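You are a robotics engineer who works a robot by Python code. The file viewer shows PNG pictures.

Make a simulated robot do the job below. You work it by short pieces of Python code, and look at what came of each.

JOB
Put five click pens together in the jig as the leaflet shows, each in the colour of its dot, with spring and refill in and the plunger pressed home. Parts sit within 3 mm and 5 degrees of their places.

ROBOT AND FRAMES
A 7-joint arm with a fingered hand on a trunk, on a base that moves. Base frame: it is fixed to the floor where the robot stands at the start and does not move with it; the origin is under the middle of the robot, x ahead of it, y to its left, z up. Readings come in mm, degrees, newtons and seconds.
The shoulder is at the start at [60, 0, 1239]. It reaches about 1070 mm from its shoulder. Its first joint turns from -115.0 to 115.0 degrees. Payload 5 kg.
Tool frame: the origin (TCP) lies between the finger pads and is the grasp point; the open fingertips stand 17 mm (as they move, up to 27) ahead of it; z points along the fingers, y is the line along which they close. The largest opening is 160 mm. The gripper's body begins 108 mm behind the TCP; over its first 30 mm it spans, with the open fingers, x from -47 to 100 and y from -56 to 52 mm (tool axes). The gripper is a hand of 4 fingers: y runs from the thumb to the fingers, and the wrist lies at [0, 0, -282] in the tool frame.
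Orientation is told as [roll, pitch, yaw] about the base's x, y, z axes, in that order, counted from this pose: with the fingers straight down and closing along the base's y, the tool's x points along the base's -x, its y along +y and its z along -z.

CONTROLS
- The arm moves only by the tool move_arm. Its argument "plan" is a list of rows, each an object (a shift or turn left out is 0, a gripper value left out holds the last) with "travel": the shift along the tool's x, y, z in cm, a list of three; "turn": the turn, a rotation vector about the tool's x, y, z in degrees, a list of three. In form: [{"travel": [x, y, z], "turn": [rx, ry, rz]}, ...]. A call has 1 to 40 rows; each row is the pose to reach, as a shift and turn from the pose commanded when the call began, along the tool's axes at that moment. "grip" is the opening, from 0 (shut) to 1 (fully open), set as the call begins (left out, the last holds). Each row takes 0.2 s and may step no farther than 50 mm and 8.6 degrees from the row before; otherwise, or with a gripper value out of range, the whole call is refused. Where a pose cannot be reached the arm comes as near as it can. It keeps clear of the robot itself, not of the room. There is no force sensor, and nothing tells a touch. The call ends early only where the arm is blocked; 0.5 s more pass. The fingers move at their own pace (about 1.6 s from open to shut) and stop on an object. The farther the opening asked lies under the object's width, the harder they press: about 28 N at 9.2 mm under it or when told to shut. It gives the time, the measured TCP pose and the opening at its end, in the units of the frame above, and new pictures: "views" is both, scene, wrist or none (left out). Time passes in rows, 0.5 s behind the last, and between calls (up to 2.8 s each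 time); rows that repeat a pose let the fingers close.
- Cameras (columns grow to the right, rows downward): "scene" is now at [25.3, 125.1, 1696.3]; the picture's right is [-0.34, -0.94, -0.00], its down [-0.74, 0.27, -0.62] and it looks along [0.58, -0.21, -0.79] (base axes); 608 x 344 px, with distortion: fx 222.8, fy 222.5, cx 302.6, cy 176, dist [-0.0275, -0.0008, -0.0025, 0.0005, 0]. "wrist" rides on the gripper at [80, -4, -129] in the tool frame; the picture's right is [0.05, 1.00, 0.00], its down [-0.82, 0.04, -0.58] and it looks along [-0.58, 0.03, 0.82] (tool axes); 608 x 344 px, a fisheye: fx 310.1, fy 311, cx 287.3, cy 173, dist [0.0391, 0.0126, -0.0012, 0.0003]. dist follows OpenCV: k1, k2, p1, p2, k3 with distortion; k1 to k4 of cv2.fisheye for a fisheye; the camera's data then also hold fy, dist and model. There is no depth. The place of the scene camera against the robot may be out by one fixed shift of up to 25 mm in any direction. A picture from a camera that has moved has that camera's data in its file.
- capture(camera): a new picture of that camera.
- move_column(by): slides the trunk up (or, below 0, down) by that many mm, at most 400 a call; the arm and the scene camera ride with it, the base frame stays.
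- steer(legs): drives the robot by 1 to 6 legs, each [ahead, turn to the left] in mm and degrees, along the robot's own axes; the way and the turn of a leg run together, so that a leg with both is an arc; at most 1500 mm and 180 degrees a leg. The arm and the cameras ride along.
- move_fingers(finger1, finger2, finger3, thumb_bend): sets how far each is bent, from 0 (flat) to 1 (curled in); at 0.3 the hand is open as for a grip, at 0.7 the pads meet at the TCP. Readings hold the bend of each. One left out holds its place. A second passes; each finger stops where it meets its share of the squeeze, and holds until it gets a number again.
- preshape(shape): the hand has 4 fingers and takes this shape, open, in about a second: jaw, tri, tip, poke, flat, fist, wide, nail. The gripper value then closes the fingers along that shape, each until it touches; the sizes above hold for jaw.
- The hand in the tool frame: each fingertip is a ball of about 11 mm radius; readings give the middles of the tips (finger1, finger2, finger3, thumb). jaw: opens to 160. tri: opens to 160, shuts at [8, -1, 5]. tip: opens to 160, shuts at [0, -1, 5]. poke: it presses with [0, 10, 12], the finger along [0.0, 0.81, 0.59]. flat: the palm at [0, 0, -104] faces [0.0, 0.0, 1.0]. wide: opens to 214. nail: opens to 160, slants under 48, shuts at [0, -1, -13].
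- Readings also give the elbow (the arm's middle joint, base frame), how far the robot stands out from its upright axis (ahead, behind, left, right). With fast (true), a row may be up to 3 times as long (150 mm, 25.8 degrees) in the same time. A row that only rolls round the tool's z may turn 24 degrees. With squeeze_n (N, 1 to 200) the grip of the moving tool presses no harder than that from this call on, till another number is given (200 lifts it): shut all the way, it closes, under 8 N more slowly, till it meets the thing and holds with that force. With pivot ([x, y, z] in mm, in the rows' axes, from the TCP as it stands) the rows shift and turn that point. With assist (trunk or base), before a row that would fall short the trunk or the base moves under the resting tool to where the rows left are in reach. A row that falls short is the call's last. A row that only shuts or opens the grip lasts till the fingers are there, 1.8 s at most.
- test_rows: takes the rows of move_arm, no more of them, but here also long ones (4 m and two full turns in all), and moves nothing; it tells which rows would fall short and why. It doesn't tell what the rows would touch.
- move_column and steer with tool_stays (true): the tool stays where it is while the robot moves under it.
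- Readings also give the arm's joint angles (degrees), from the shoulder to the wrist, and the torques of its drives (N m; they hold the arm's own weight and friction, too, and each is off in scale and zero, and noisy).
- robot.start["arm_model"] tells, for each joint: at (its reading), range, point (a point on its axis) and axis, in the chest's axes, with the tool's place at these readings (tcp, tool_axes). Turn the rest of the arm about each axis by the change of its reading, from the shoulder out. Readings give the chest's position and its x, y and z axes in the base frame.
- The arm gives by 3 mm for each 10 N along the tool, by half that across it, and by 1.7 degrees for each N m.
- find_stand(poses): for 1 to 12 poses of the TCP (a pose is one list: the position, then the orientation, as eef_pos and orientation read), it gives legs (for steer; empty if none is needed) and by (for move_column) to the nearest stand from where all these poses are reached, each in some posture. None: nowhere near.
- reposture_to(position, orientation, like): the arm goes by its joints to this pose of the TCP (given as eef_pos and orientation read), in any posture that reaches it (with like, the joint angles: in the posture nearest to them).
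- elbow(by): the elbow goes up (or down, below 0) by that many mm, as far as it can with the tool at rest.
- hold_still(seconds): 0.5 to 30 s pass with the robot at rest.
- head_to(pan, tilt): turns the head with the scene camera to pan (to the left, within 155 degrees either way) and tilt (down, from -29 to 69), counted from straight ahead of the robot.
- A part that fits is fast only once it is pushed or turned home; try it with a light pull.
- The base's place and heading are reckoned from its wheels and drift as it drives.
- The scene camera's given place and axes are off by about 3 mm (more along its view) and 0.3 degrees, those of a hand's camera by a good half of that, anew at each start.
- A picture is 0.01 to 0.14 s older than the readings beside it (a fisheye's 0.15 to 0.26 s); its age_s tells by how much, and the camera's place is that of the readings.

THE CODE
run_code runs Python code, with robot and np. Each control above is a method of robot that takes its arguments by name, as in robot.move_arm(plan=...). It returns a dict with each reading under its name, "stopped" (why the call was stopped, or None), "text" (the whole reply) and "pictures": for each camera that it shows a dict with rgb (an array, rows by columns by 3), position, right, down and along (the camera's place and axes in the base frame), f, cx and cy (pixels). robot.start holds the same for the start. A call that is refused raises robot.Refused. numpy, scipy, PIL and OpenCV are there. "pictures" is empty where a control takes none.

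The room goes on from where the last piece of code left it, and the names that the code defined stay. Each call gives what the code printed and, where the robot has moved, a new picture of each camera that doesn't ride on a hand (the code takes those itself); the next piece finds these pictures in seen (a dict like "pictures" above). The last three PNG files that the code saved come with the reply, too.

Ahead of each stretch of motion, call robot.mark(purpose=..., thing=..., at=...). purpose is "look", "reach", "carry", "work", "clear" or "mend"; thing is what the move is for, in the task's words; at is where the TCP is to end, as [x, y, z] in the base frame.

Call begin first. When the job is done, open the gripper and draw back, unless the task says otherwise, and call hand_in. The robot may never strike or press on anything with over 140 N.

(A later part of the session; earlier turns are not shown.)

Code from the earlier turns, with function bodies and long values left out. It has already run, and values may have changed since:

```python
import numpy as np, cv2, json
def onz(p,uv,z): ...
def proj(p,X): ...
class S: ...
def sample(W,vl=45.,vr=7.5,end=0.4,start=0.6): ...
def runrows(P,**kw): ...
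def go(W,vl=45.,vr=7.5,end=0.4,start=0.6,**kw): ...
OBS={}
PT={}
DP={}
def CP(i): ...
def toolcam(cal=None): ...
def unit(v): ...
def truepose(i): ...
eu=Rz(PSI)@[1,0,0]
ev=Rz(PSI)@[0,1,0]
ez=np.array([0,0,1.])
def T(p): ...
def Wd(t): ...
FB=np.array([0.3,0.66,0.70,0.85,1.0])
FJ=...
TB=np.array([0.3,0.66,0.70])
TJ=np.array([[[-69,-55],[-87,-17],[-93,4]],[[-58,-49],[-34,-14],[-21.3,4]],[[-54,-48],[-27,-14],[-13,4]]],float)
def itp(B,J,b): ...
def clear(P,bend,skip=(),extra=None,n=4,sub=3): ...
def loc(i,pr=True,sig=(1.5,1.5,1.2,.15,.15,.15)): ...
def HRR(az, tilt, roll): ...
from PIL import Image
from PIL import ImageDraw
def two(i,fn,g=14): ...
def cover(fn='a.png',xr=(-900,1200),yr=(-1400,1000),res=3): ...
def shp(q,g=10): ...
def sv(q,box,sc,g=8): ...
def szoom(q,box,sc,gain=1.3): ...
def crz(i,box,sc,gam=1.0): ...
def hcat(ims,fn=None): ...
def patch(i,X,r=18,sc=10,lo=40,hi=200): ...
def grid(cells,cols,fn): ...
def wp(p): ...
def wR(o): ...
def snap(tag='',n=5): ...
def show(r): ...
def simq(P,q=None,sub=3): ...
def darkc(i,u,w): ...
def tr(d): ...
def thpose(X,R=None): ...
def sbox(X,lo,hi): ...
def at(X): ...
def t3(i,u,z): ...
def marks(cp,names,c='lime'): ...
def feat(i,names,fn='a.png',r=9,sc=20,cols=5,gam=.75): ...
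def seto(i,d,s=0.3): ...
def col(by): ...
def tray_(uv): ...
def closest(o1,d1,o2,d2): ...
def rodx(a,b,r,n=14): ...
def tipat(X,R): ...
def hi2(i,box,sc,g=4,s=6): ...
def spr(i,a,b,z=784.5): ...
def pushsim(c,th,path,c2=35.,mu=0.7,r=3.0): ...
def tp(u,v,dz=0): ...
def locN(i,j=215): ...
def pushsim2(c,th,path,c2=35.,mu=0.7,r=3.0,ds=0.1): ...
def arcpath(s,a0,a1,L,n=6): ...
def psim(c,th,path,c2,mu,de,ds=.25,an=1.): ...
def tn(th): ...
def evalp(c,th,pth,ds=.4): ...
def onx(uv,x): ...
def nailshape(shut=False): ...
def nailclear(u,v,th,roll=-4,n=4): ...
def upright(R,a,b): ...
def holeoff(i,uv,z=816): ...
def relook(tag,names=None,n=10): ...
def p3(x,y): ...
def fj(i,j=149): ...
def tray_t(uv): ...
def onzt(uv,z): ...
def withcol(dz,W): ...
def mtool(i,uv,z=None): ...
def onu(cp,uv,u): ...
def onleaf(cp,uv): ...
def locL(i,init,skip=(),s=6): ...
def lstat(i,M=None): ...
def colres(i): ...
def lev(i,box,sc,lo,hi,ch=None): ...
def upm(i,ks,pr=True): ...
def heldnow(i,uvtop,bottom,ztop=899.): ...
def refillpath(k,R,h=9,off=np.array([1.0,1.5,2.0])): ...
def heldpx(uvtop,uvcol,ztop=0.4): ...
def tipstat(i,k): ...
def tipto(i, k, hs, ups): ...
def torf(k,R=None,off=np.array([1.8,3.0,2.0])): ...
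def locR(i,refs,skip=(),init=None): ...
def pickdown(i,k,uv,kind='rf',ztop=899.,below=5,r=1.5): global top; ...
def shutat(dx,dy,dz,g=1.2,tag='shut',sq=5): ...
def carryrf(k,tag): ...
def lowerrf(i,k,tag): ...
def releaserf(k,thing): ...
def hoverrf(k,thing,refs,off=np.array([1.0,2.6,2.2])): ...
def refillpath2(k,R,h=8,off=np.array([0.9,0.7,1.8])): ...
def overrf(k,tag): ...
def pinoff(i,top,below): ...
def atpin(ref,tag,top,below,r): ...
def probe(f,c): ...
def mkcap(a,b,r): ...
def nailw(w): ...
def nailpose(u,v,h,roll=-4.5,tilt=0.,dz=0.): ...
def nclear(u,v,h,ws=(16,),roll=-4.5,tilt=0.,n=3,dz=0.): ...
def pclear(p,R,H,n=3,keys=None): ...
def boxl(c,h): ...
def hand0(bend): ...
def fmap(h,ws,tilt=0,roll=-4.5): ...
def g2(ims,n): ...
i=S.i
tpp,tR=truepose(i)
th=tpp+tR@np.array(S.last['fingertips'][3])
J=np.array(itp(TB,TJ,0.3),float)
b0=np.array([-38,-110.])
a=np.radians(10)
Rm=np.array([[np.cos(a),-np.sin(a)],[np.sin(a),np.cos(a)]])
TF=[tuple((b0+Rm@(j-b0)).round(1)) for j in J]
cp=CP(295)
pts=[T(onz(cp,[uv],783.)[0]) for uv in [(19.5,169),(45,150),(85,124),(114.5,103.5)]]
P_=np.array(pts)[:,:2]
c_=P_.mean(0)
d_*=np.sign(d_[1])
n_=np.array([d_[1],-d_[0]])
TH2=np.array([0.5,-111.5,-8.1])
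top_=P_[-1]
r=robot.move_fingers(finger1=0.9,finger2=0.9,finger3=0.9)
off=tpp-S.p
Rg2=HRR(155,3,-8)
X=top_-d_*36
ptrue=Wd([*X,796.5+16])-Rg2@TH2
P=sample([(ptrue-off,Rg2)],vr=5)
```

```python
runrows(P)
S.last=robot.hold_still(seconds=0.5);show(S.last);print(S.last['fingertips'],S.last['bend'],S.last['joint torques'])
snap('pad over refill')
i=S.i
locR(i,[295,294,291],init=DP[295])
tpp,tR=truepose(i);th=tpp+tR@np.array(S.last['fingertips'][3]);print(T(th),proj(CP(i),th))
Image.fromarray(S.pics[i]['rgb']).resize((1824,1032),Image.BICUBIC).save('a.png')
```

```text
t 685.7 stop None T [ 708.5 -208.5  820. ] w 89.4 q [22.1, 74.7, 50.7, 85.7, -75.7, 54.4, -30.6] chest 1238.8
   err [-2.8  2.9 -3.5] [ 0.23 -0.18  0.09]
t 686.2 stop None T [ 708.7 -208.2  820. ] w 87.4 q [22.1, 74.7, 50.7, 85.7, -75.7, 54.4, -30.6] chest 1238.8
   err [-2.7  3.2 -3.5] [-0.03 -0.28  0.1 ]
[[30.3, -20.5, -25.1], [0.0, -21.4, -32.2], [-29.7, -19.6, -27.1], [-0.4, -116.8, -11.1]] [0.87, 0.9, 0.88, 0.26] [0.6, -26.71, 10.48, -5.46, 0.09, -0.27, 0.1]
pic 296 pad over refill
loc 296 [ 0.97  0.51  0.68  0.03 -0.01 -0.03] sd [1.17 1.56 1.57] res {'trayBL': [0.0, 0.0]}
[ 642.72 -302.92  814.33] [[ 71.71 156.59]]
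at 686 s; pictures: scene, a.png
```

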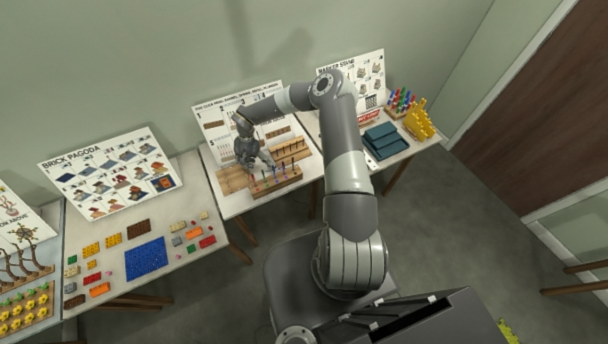

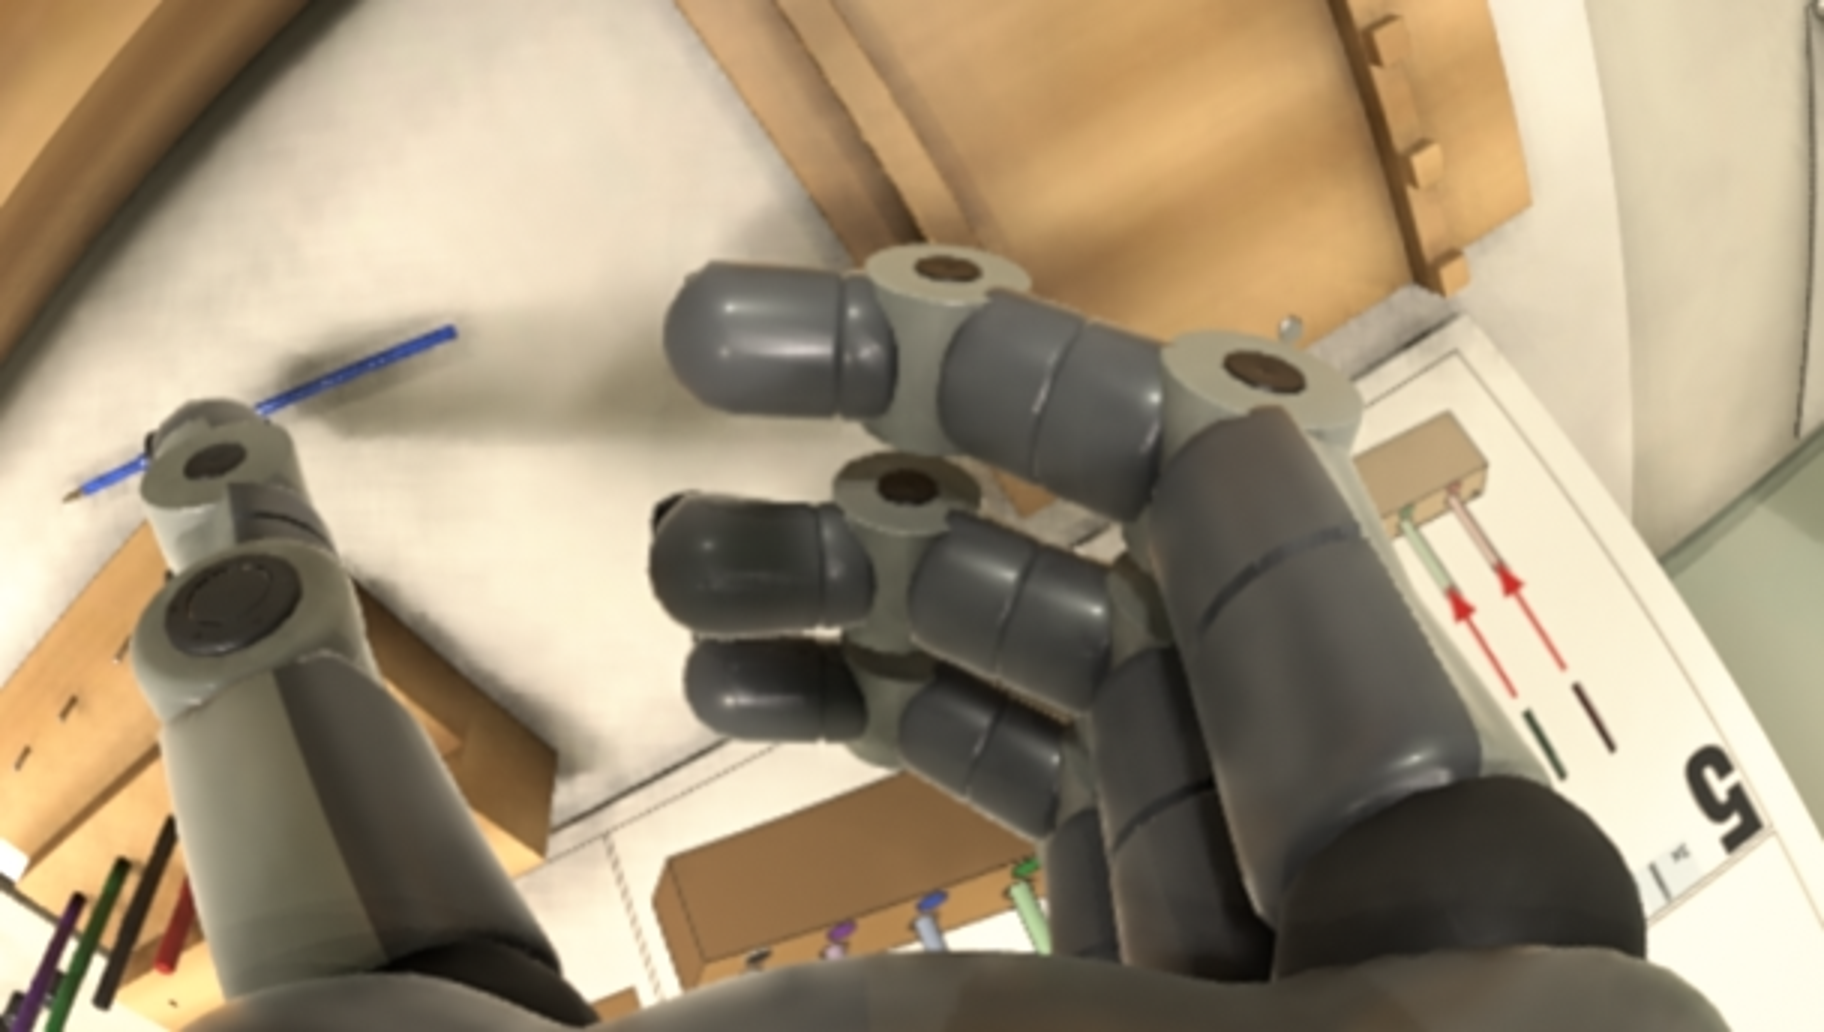

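```python
def ov(i,box,sc,names=None,gam=1.0,circ=()):
    im=crz(i,box,sc,gam);d=ImageDraw.Draw(im);cp=CP(i)
    for n in (names or []):
        u=proj(cp,PT[n])[0];x,y=(u-box[:2]+.5)*sc;d.ellipse([x-3,y-3,x+3,y+3],outline=(255,0,0));d.text((x+5,y),n,fill=(255,0,0))
    tc_=toolcam()
    for c,r in circ:
        c=np.array(c,float);v=unit(c-tc_['position']);a=unit(np.cross(v,[1,0,0.]));b=np.cross(v,a)
        U_=proj(tc_,[c+r*(np.cos(t)*a+np.sin(t)*b) for t in np.linspace(0,2*np.pi,48)])
        for u in U_:
            x,y=(u-box[:2]+.5)*sc;d.ellipse([x-1,y-1,x+1,y+1],fill=(0,255,0))
    return im
tip_=S.last['fingertips'][3]
ov(296,(10,95,170,195),10,gam=0.9,circ=[(tip_,11.5)]).save('a.png')
hcat([ov(295,(40,110,130,190),10,gam=0.9,circ=[(S.pics[295]['tips'][3],11.5)]),ov(292,(75,100,165,180),10,gam=0.9,circ=[(S.pics[292]['tips'][3],11.5)])]).save('b.png')
hcat([ov(296,(410,60,520,130),8,['tscrewB','trayBR','trayBL']),ov(296,(120,200,210,300),8,['rackBL','leafBL'])]).save('c.png')
```

```text
at 686 s; pictures: a.png, b.png, c.png
```

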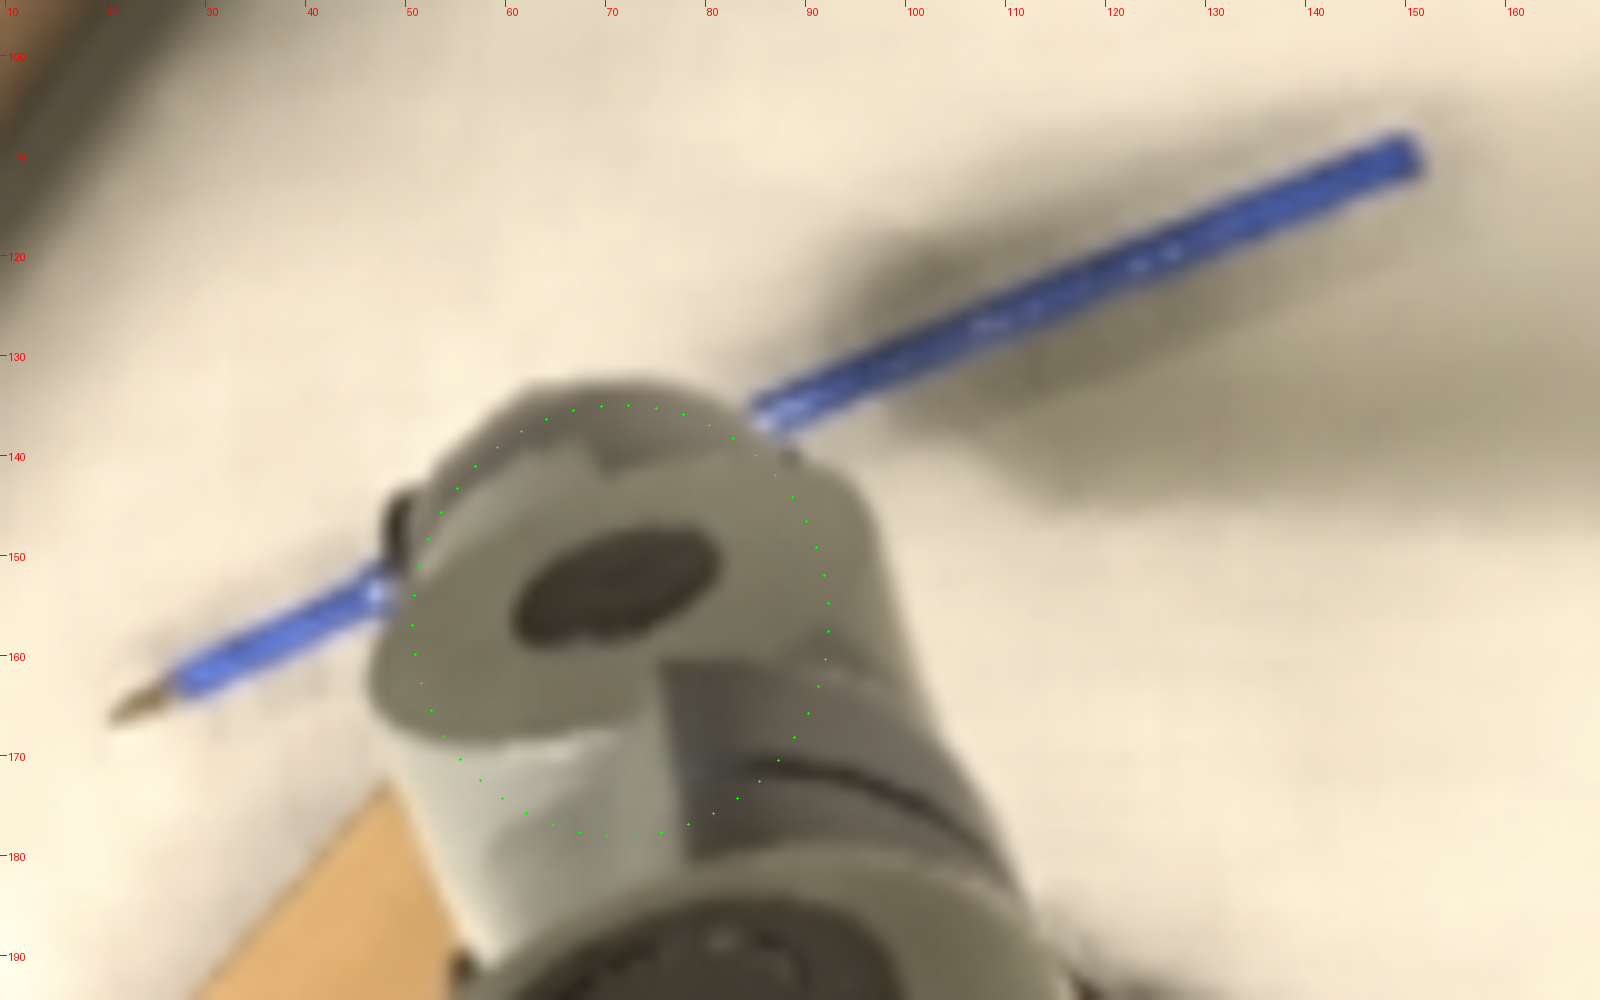

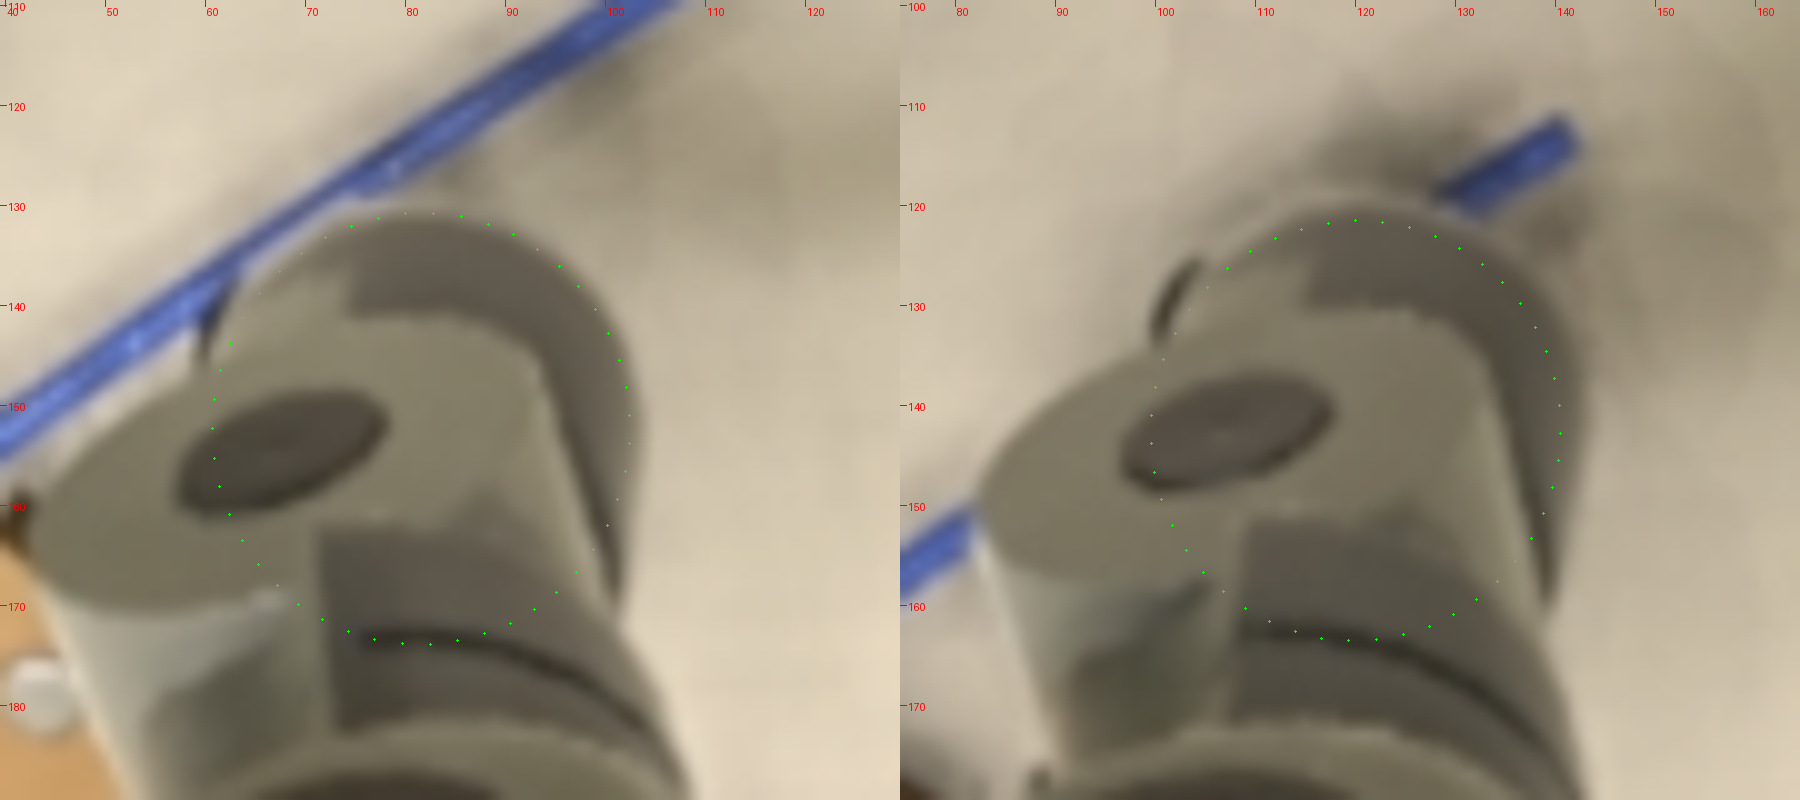

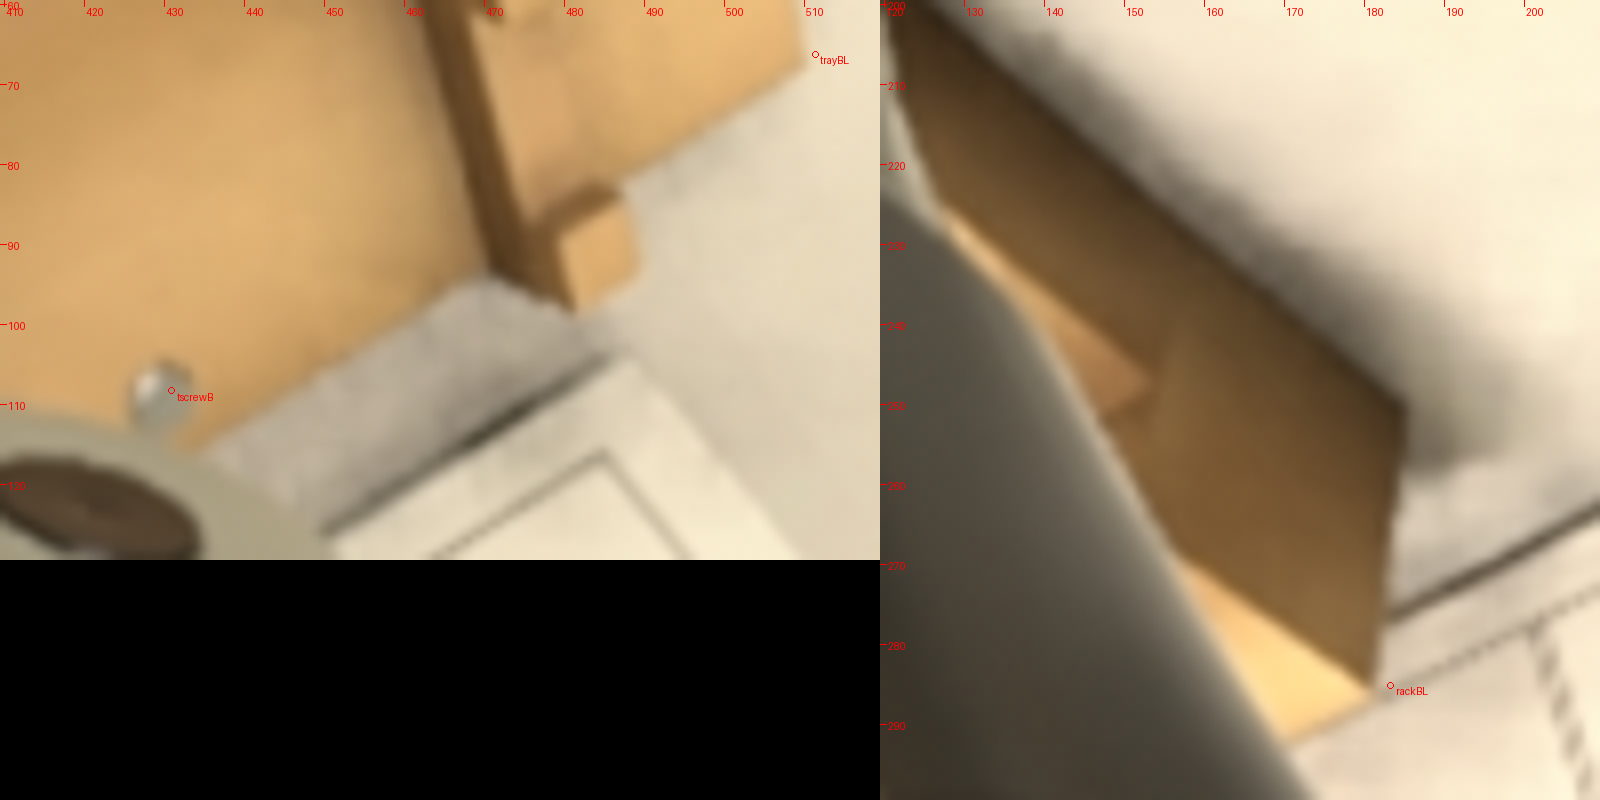

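```python
for k in [k for k in OBS if k[0]==296]: del OBS[k]
seto(296,{'tscrewB':(-1.0,0.9),'trayBL':(-1.0,1.5),'rackBL':(-2.0,0.8)},0.5)
PT['bltop']=Wd([*top_,783.]);OBS[(296,'bltop')]=(151,110,0.5)
loc(296,sig=(2.5,2.5,2,.25,.25,.25))
def rodfit(i,uvs,z=783.):
    cp=CP(i);P_=np.array([T(onz(cp,[uv],z)[0])[:2] for uv in uvs]);c=P_.mean(0);d=np.linalg.svd(P_-c)[2][0];d*=np.sign(d@(P_[-1]-P_[0]));n=np.array([d[1],-d[0]])
    print(P_.round(1).tolist(),'heading',np.degrees(np.arctan2(d[1],d[0])).round(1),'res',((P_-c)@n).round(2),'len',np.linalg.norm(P_[-1]-P_[0]).round(1));return P_,c,d,n
P_,c_,d_,n_=rodfit(296,[(20.5,166.3),(40,157),(87,135.7),(120,122.2),(151,110)])
tpp,tR=truepose(296);TH2=np.array([0.4,-116.8,-10.6]);th=tpp+tR@TH2;print(T(th),'off',(T(th)[:2]-c_)@n_,'s',(T(th)[:2]-P_[0])@d_)
```

```text
loc 296 [0.61 1.56 0.56 0.05 0.06 0.08] sd [0.28 0.36 0.36] res {'tscrewB': [-0.2, 0.5], 'trayBL': [0.1, -0.1], 'rackBL': [0.8, 0.0], 'bltop': [-0.4, -0.4]}
[[622.4, -369.3], [628.9, -349.0], [642.0, -307.5], [649.9, -283.2], [656.5, -262.4]] heading 72.3 res [ 0.02  0.02 -0.11  0.05  0.02] len 112.2
[ 642.11 -301.43  813.79] off -1.8243133748478897 s 70.61979478982992
at 686 s; pictures: none, as the robot has not moved
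```

```python
n3=n_[0]*eu+n_[1]*ev;d3=d_[0]*eu+d_[1]*ev
runrows([(S.p+n3*0.8-ez*4,S.R),(S.p+n3*1.5-ez*9,S.R)])
S.last=robot.hold_still(seconds=0.5);show(S.last);print(S.last['fingertips'],S.last['bend'],S.last['joint torques'])
snap('pad low')
i=S.i
locR(i,[296],init=DP[296])
tpp,tR=truepose(i);th=tpp+tR@TH2;print(T(th),'off',(T(th)[:2]-c_)@n_,'s',(T(th)[:2]-P_[0])@d_)
ov(i,(0,95,170,195),10,gam=0.9,circ=[(TH2,12.2)],names=['bltop']).save('a.png')
```

```text
t 687.1 stop None T [ 710.6 -207.9  811.7] w 87.1 q [21.6, 75.6, 50.2, 84.8, -75.8, 54.0, -30.7] chest 1238.8
   err [-2.2  4.1 -2.8] [ 0.14 -0.14 -0.01]
t 687.6 stop None T [ 710.6 -207.9  811.7] w 84.0 q [21.6, 75.6, 50.2, 84.9, -75.8, 53.9, -30.6] chest 1238.8
   err [-2.2  4.1 -2.8] [ 0.1  -0.23 -0.01]
[[30.6, -21.2, -29.9], [0.0, -21.4, -32.2], [-29.4, -21.2, -30.5], [-0.2, -113.3, -9.6]] [0.9, 0.9, 0.9, 0.0] [-0.13, -27.38, 10.46, -4.77, 0.14, -0.16, 0.1]
pic 297 pad low
loc 297 [ 0.12  1.42 -0.16  0.11  0.12  0.02] sd [0.24 0.31 0.3 ] res {'tscrewB': [-0.2, 0.6], 'trayBL': [0.1, -0.1], 'rackBL': [1.0, -0.0], 'bltop': [-0.5, -0.4]}
[ 643.87 -300.66  805.31] off -0.37561431111385823 s 71.88474260179122
at 688 s; pictures: scene, a.png
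```

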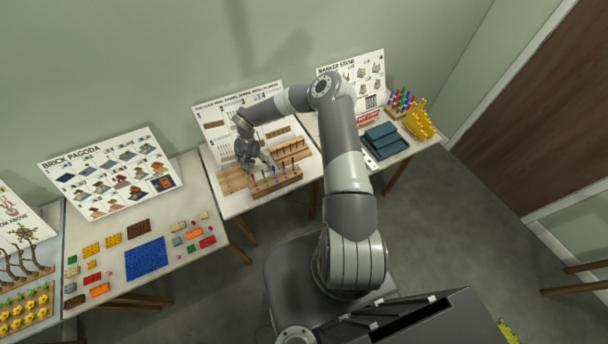

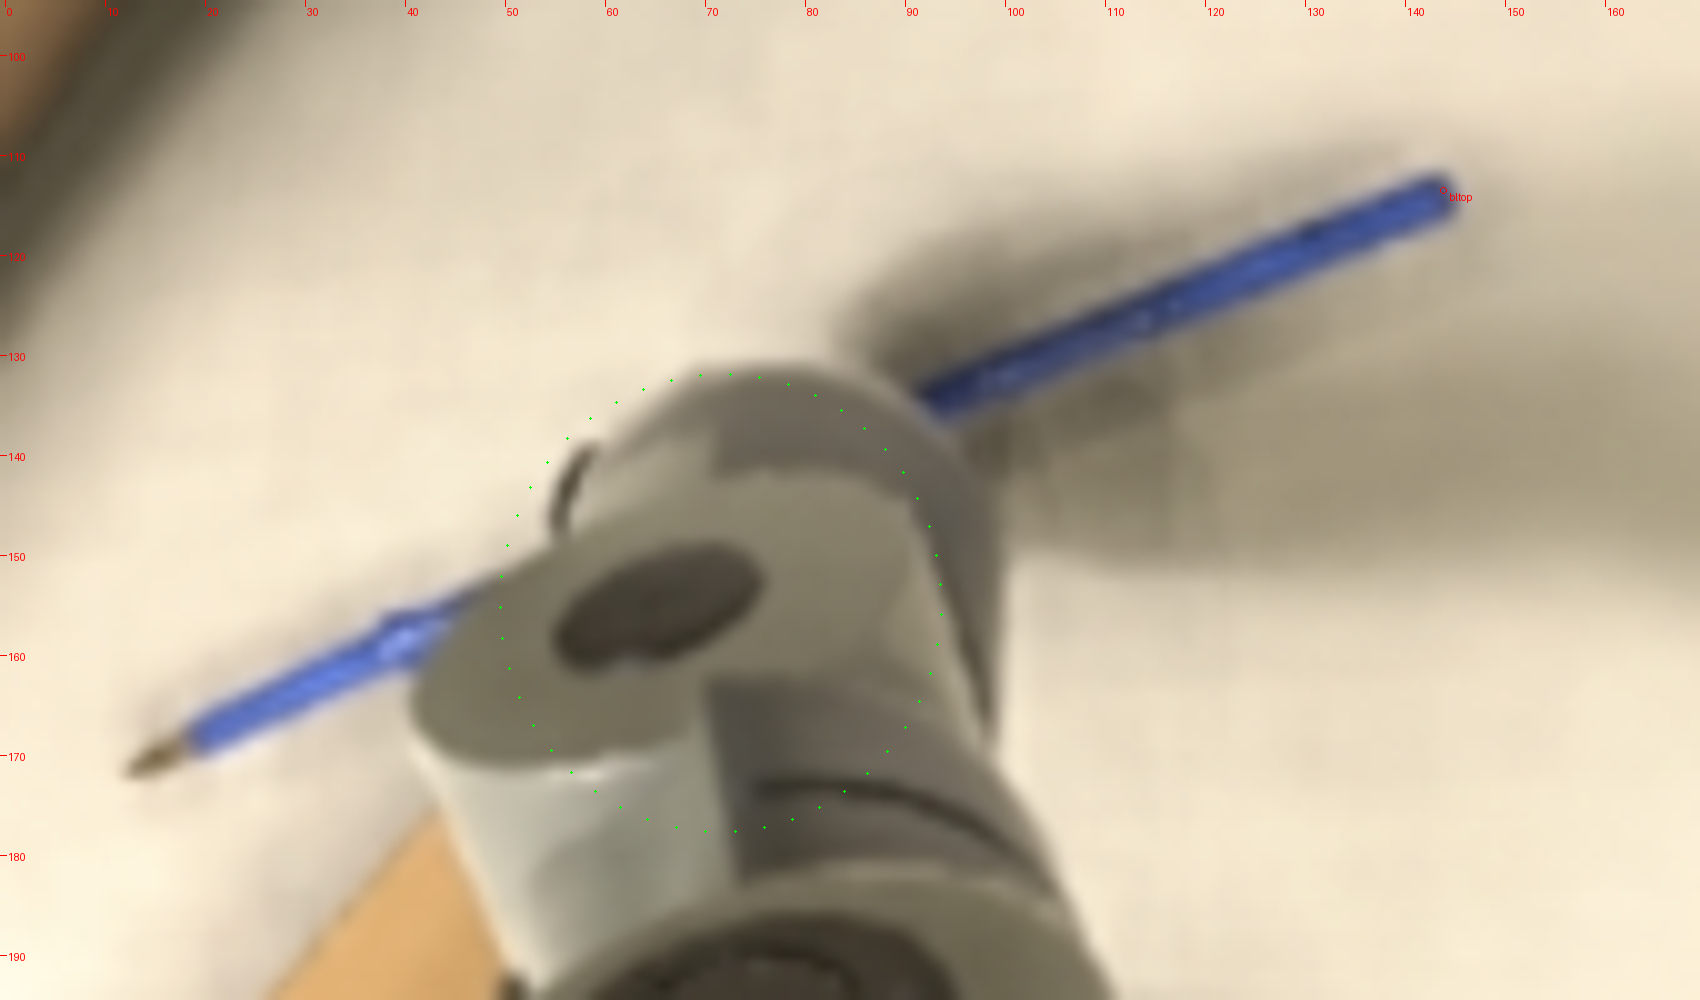

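```python
col(-11)
S.last=robot.hold_still(seconds=0.5);show(S.last);print(S.last['fingertips'],S.last['bend'],S.last['joint torques'])
snap('pad on')
i=S.i
locR(i,[297],init=DP[297])
tpp,tR=truepose(i);th=tpp+tR@np.array(S.last['fingertips'][3]);print(T(th),'off',(T(th)[:2]-c_)@n_,'s',(T(th)[:2]-P_[0])@d_)
ov(i,(0,95,170,195),10,gam=0.9,circ=[(S.last['fingertips'][3],12.2)],names=['bltop']).save('a.png')
```

```text
t 688.5 stop None T [ 711.3 -208.2  801.1] w 83.9 q [21.6, 76.3, 50.5, 84.4, -76.9, 54.6, -30.5] chest 1233.0
   err [-1.5  3.9 -7.6] [-0.12 -0.24  0.1 ]
t 689.0 stop None T [ 710.6 -208.5  802. ] w 82.1 q [21.4, 76.2, 50.5, 84.3, -76.9, 54.9, -30.6] chest 1233.0
   err [-2.1  3.5 -6.7] [-0.35 -0.03  0.22]
[[30.6, -21.2, -29.9], [0.0, -21.4, -32.2], [-29.4, -21.2, -30.5], [0.7, -109.3, -6.1]] [0.9, 0.9, 0.9, 0.07] [-0.21, -24.91, 9.34, -5.64, 0.29, -0.4, 0.13]
pic 298 pad on
loc 298 [-0.31  2.01 -1.35  0.18 -0.08 -0.15] sd [0.21 0.31 0.39] res {'tscrewB': [-0.2, 0.6], 'trayBL': [0.1, -0.3], 'bltop': [0.1, -0.2]}
[ 647.38 -294.15  792.73] off 0.99024303835446 s 79.15865814754157
at 689 s; pictures: scene, a.png
```

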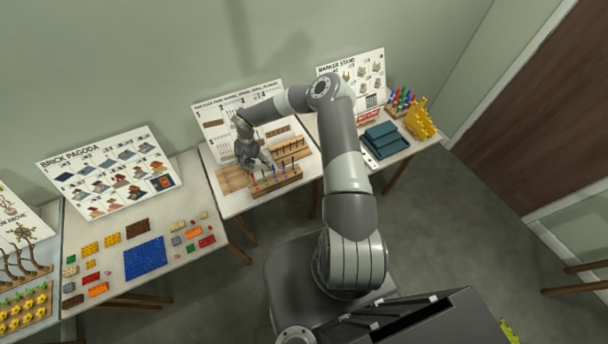

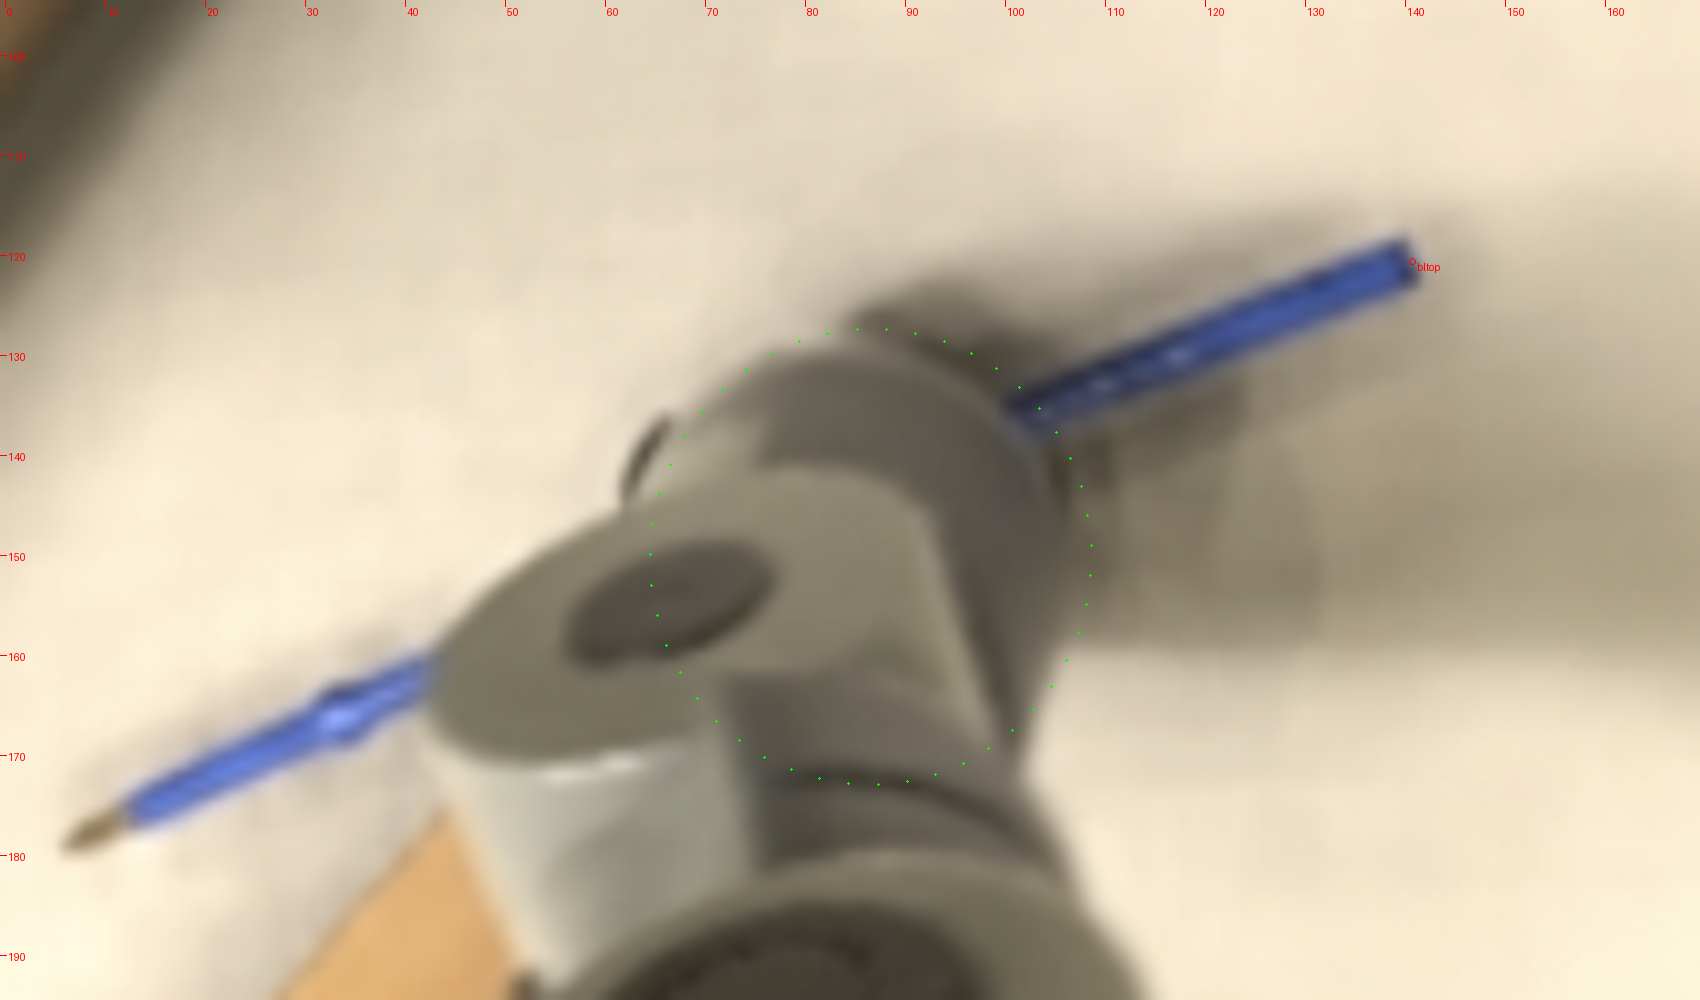

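```python
dd=np.cos(np.radians(74.5))*eu+np.sin(np.radians(74.5))*ev
runrows([(S.p+dd*s,S.R) for s in (3,8,14,18)])
S.last=robot.hold_still(seconds=0.5);show(S.last);print(S.last['fingertips'],S.last['bend'],S.last['joint torques'])
snap('pad drag 1')
i=S.i
locR(i,[298,297],init=DP[297],skip=('bltop',))
tpp,tR=truepose(i);th=tpp+tR@np.array(S.last['fingertips'][3]);print(T(th),'off',(T(th)[:2]-c_)@n_,'s',(T(th)[:2]-P_[0])@d_)
ov(i,(0,95,170,205),10,gam=0.9,circ=[(S.last['fingertips'][3],12.2)],names=['bltop']).save('a.png')
```

```text
t 690.5 stop None T [ 715.4 -189.6  802.2] w 81.5 q [19.2, 76.4, 50.4, 83.0, -76.6, 55.3, -29.7] chest 1233.1
   err [-2.5  5.  -6.5] [-0.35 -0.03  0.12]
t 691.0 stop None T [ 715.2 -189.   800.4] w 85.5 q [19.3, 76.6, 50.4, 83.0, -76.6, 55.0, -29.6] chest 1232.8
   err [-2.8  5.6 -8.3] [-0.26 -0.07  0.31]
[[30.6, -21.2, -29.9], [0.0, -21.4, -32.2], [-29.4, -21.2, -30.5], [0.4, -115.5, -10.8]] [0.9, 0.9, 0.9, 0.0] [0.28, -26.78, 10.64, -5.14, -0.13, -0.15, 0.23]
pic 299 pad drag 1
loc 299 [-0.6   1.36  0.54  0.03 -0.    0.02] sd [1.19 1.51 1.55] res {'trayBL': [0.0, -0.0]}
[ 648.26 -281.96  795.73] off -1.8763571476006948 s 91.03045735664656
at 691 s; pictures: scene, a.png
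```

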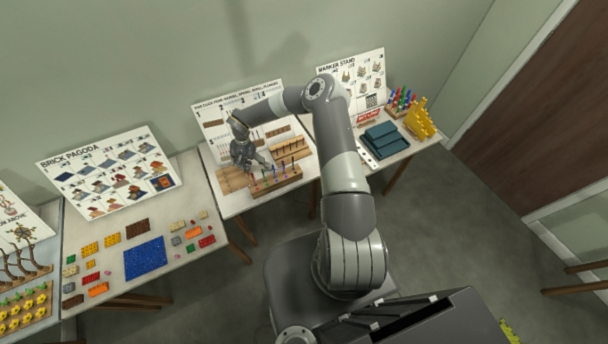

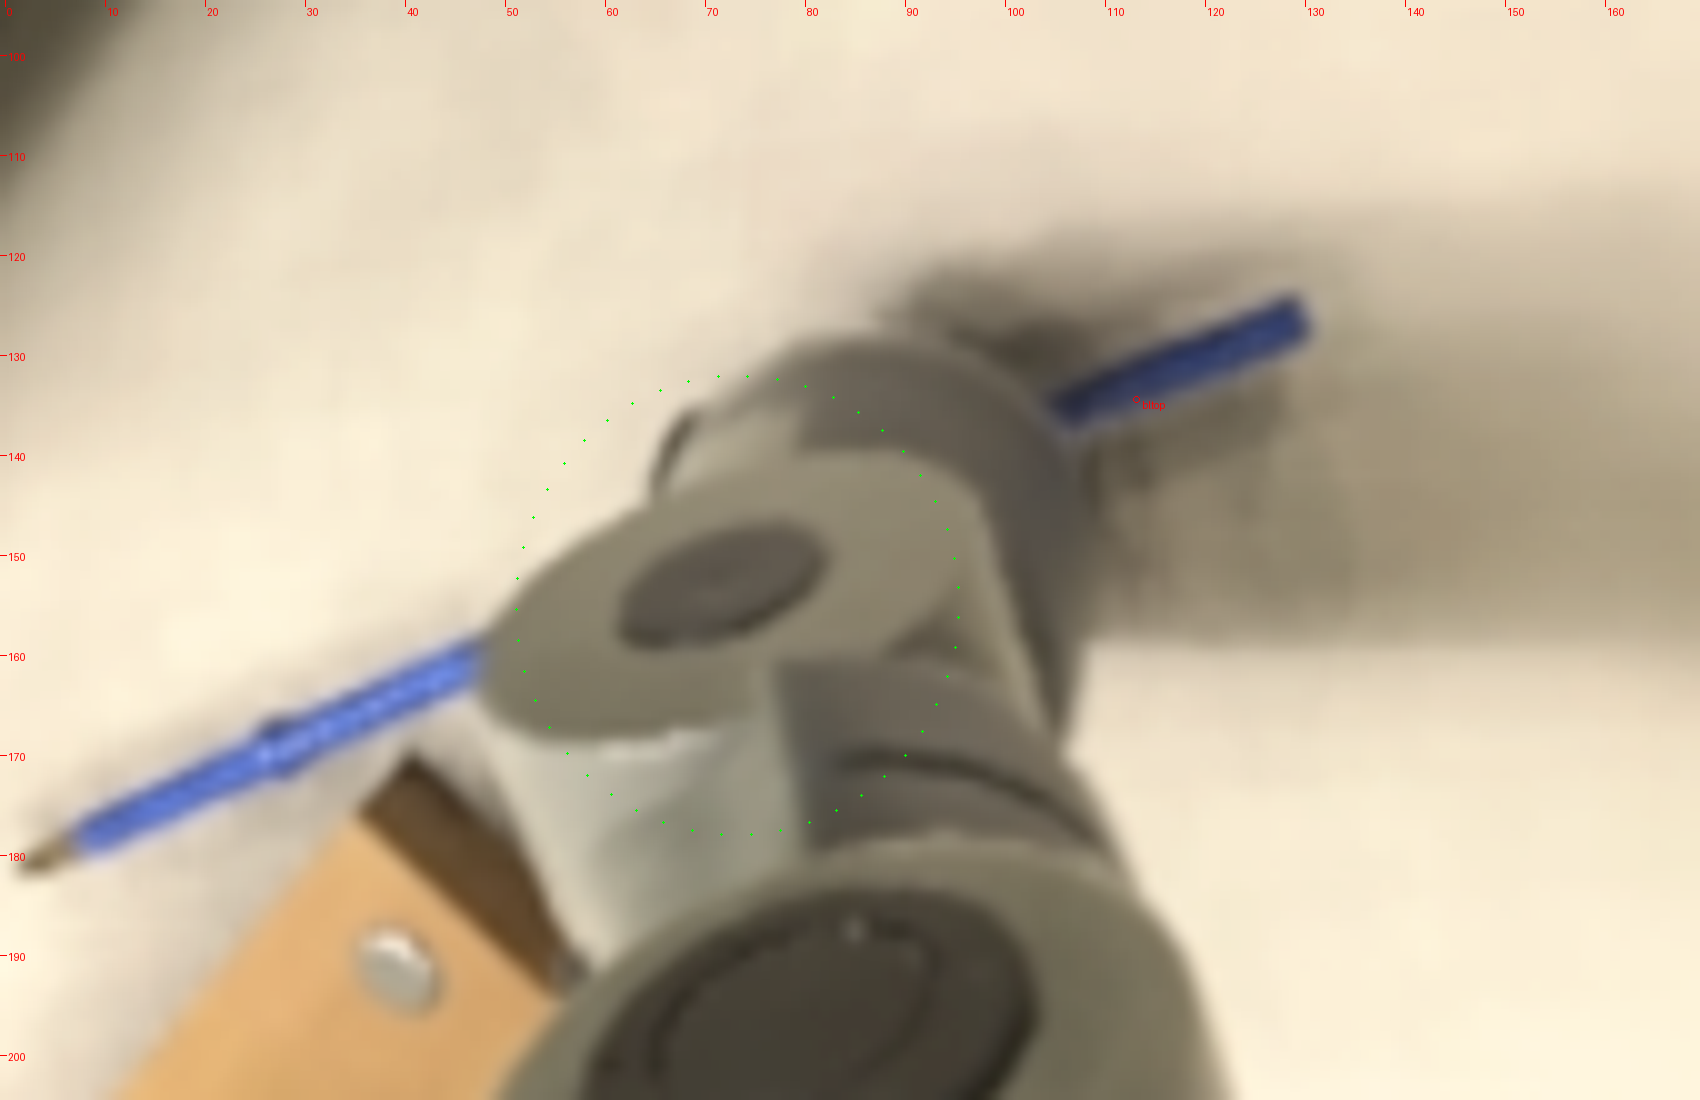

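```python
r=robot.move_fingers(thumb_bend=0.08);S.last=r;show(r);print(r['fingertips'][3],r['bend'],r['joint torques'])
S.last=robot.hold_still(seconds=0.5);show(S.last);print(S.last['fingertips'][3],S.last['bend'],S.last['joint torques'])
snap('pad steady')
i=S.i
locR(i,[299,298,297,294],init=DP[297],skip=('bltop',))
ov(i,(0,95,170,205),10,gam=0.9,circ=[(S.last['fingertips'][3],12.2)],names=['bltop','rscrewL']).save('a.png')
hcat([ov(i,(390,60,510,160),8,['tscrewB','trayBR','trayBL']),ov(i,(100,200,190,300),8,['rackBL','leafBL'])]).save('c.png')
```

```text
t 692.3 stop None T [ 715.5 -189.2  802.2] w 78.6 q [18.8, 76.4, 50.2, 82.6, -76.5, 55.8, -30.1] chest 1232.9
   err [-2.5  5.4 -6.5] [-0.9   0.22  0.35]
[-0.5, -106.1, -4.9] [0.9, 0.9, 0.9, 0.06] [1.34, -26.16, 10.48, -4.68, -0.03, -0.08, 0.07]
t 692.8 stop None T [ 714.5 -190.   799.5] w 85.8 q [19.6, 76.7, 50.5, 83.3, -76.6, 54.5, -29.5] chest 1232.9
   err [-3.2  4.5 -9.2] [-0.03 -0.28  0.1 ]
[0.2, -115.4, -9.3] [0.9, 0.9, 0.9, 0.0] [1.84, -25.99, 10.44, -4.77, 0.04, -0.27, 0.19]
pic 300 pad steady
loc 300 [-0.34  1.74  0.88  0.04 -0.    0.02] sd [1.21 1.54 1.58] res {'trayBL': [0.0, -0.0]}
at 693 s; pictures: scene, a.png, c.png
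```

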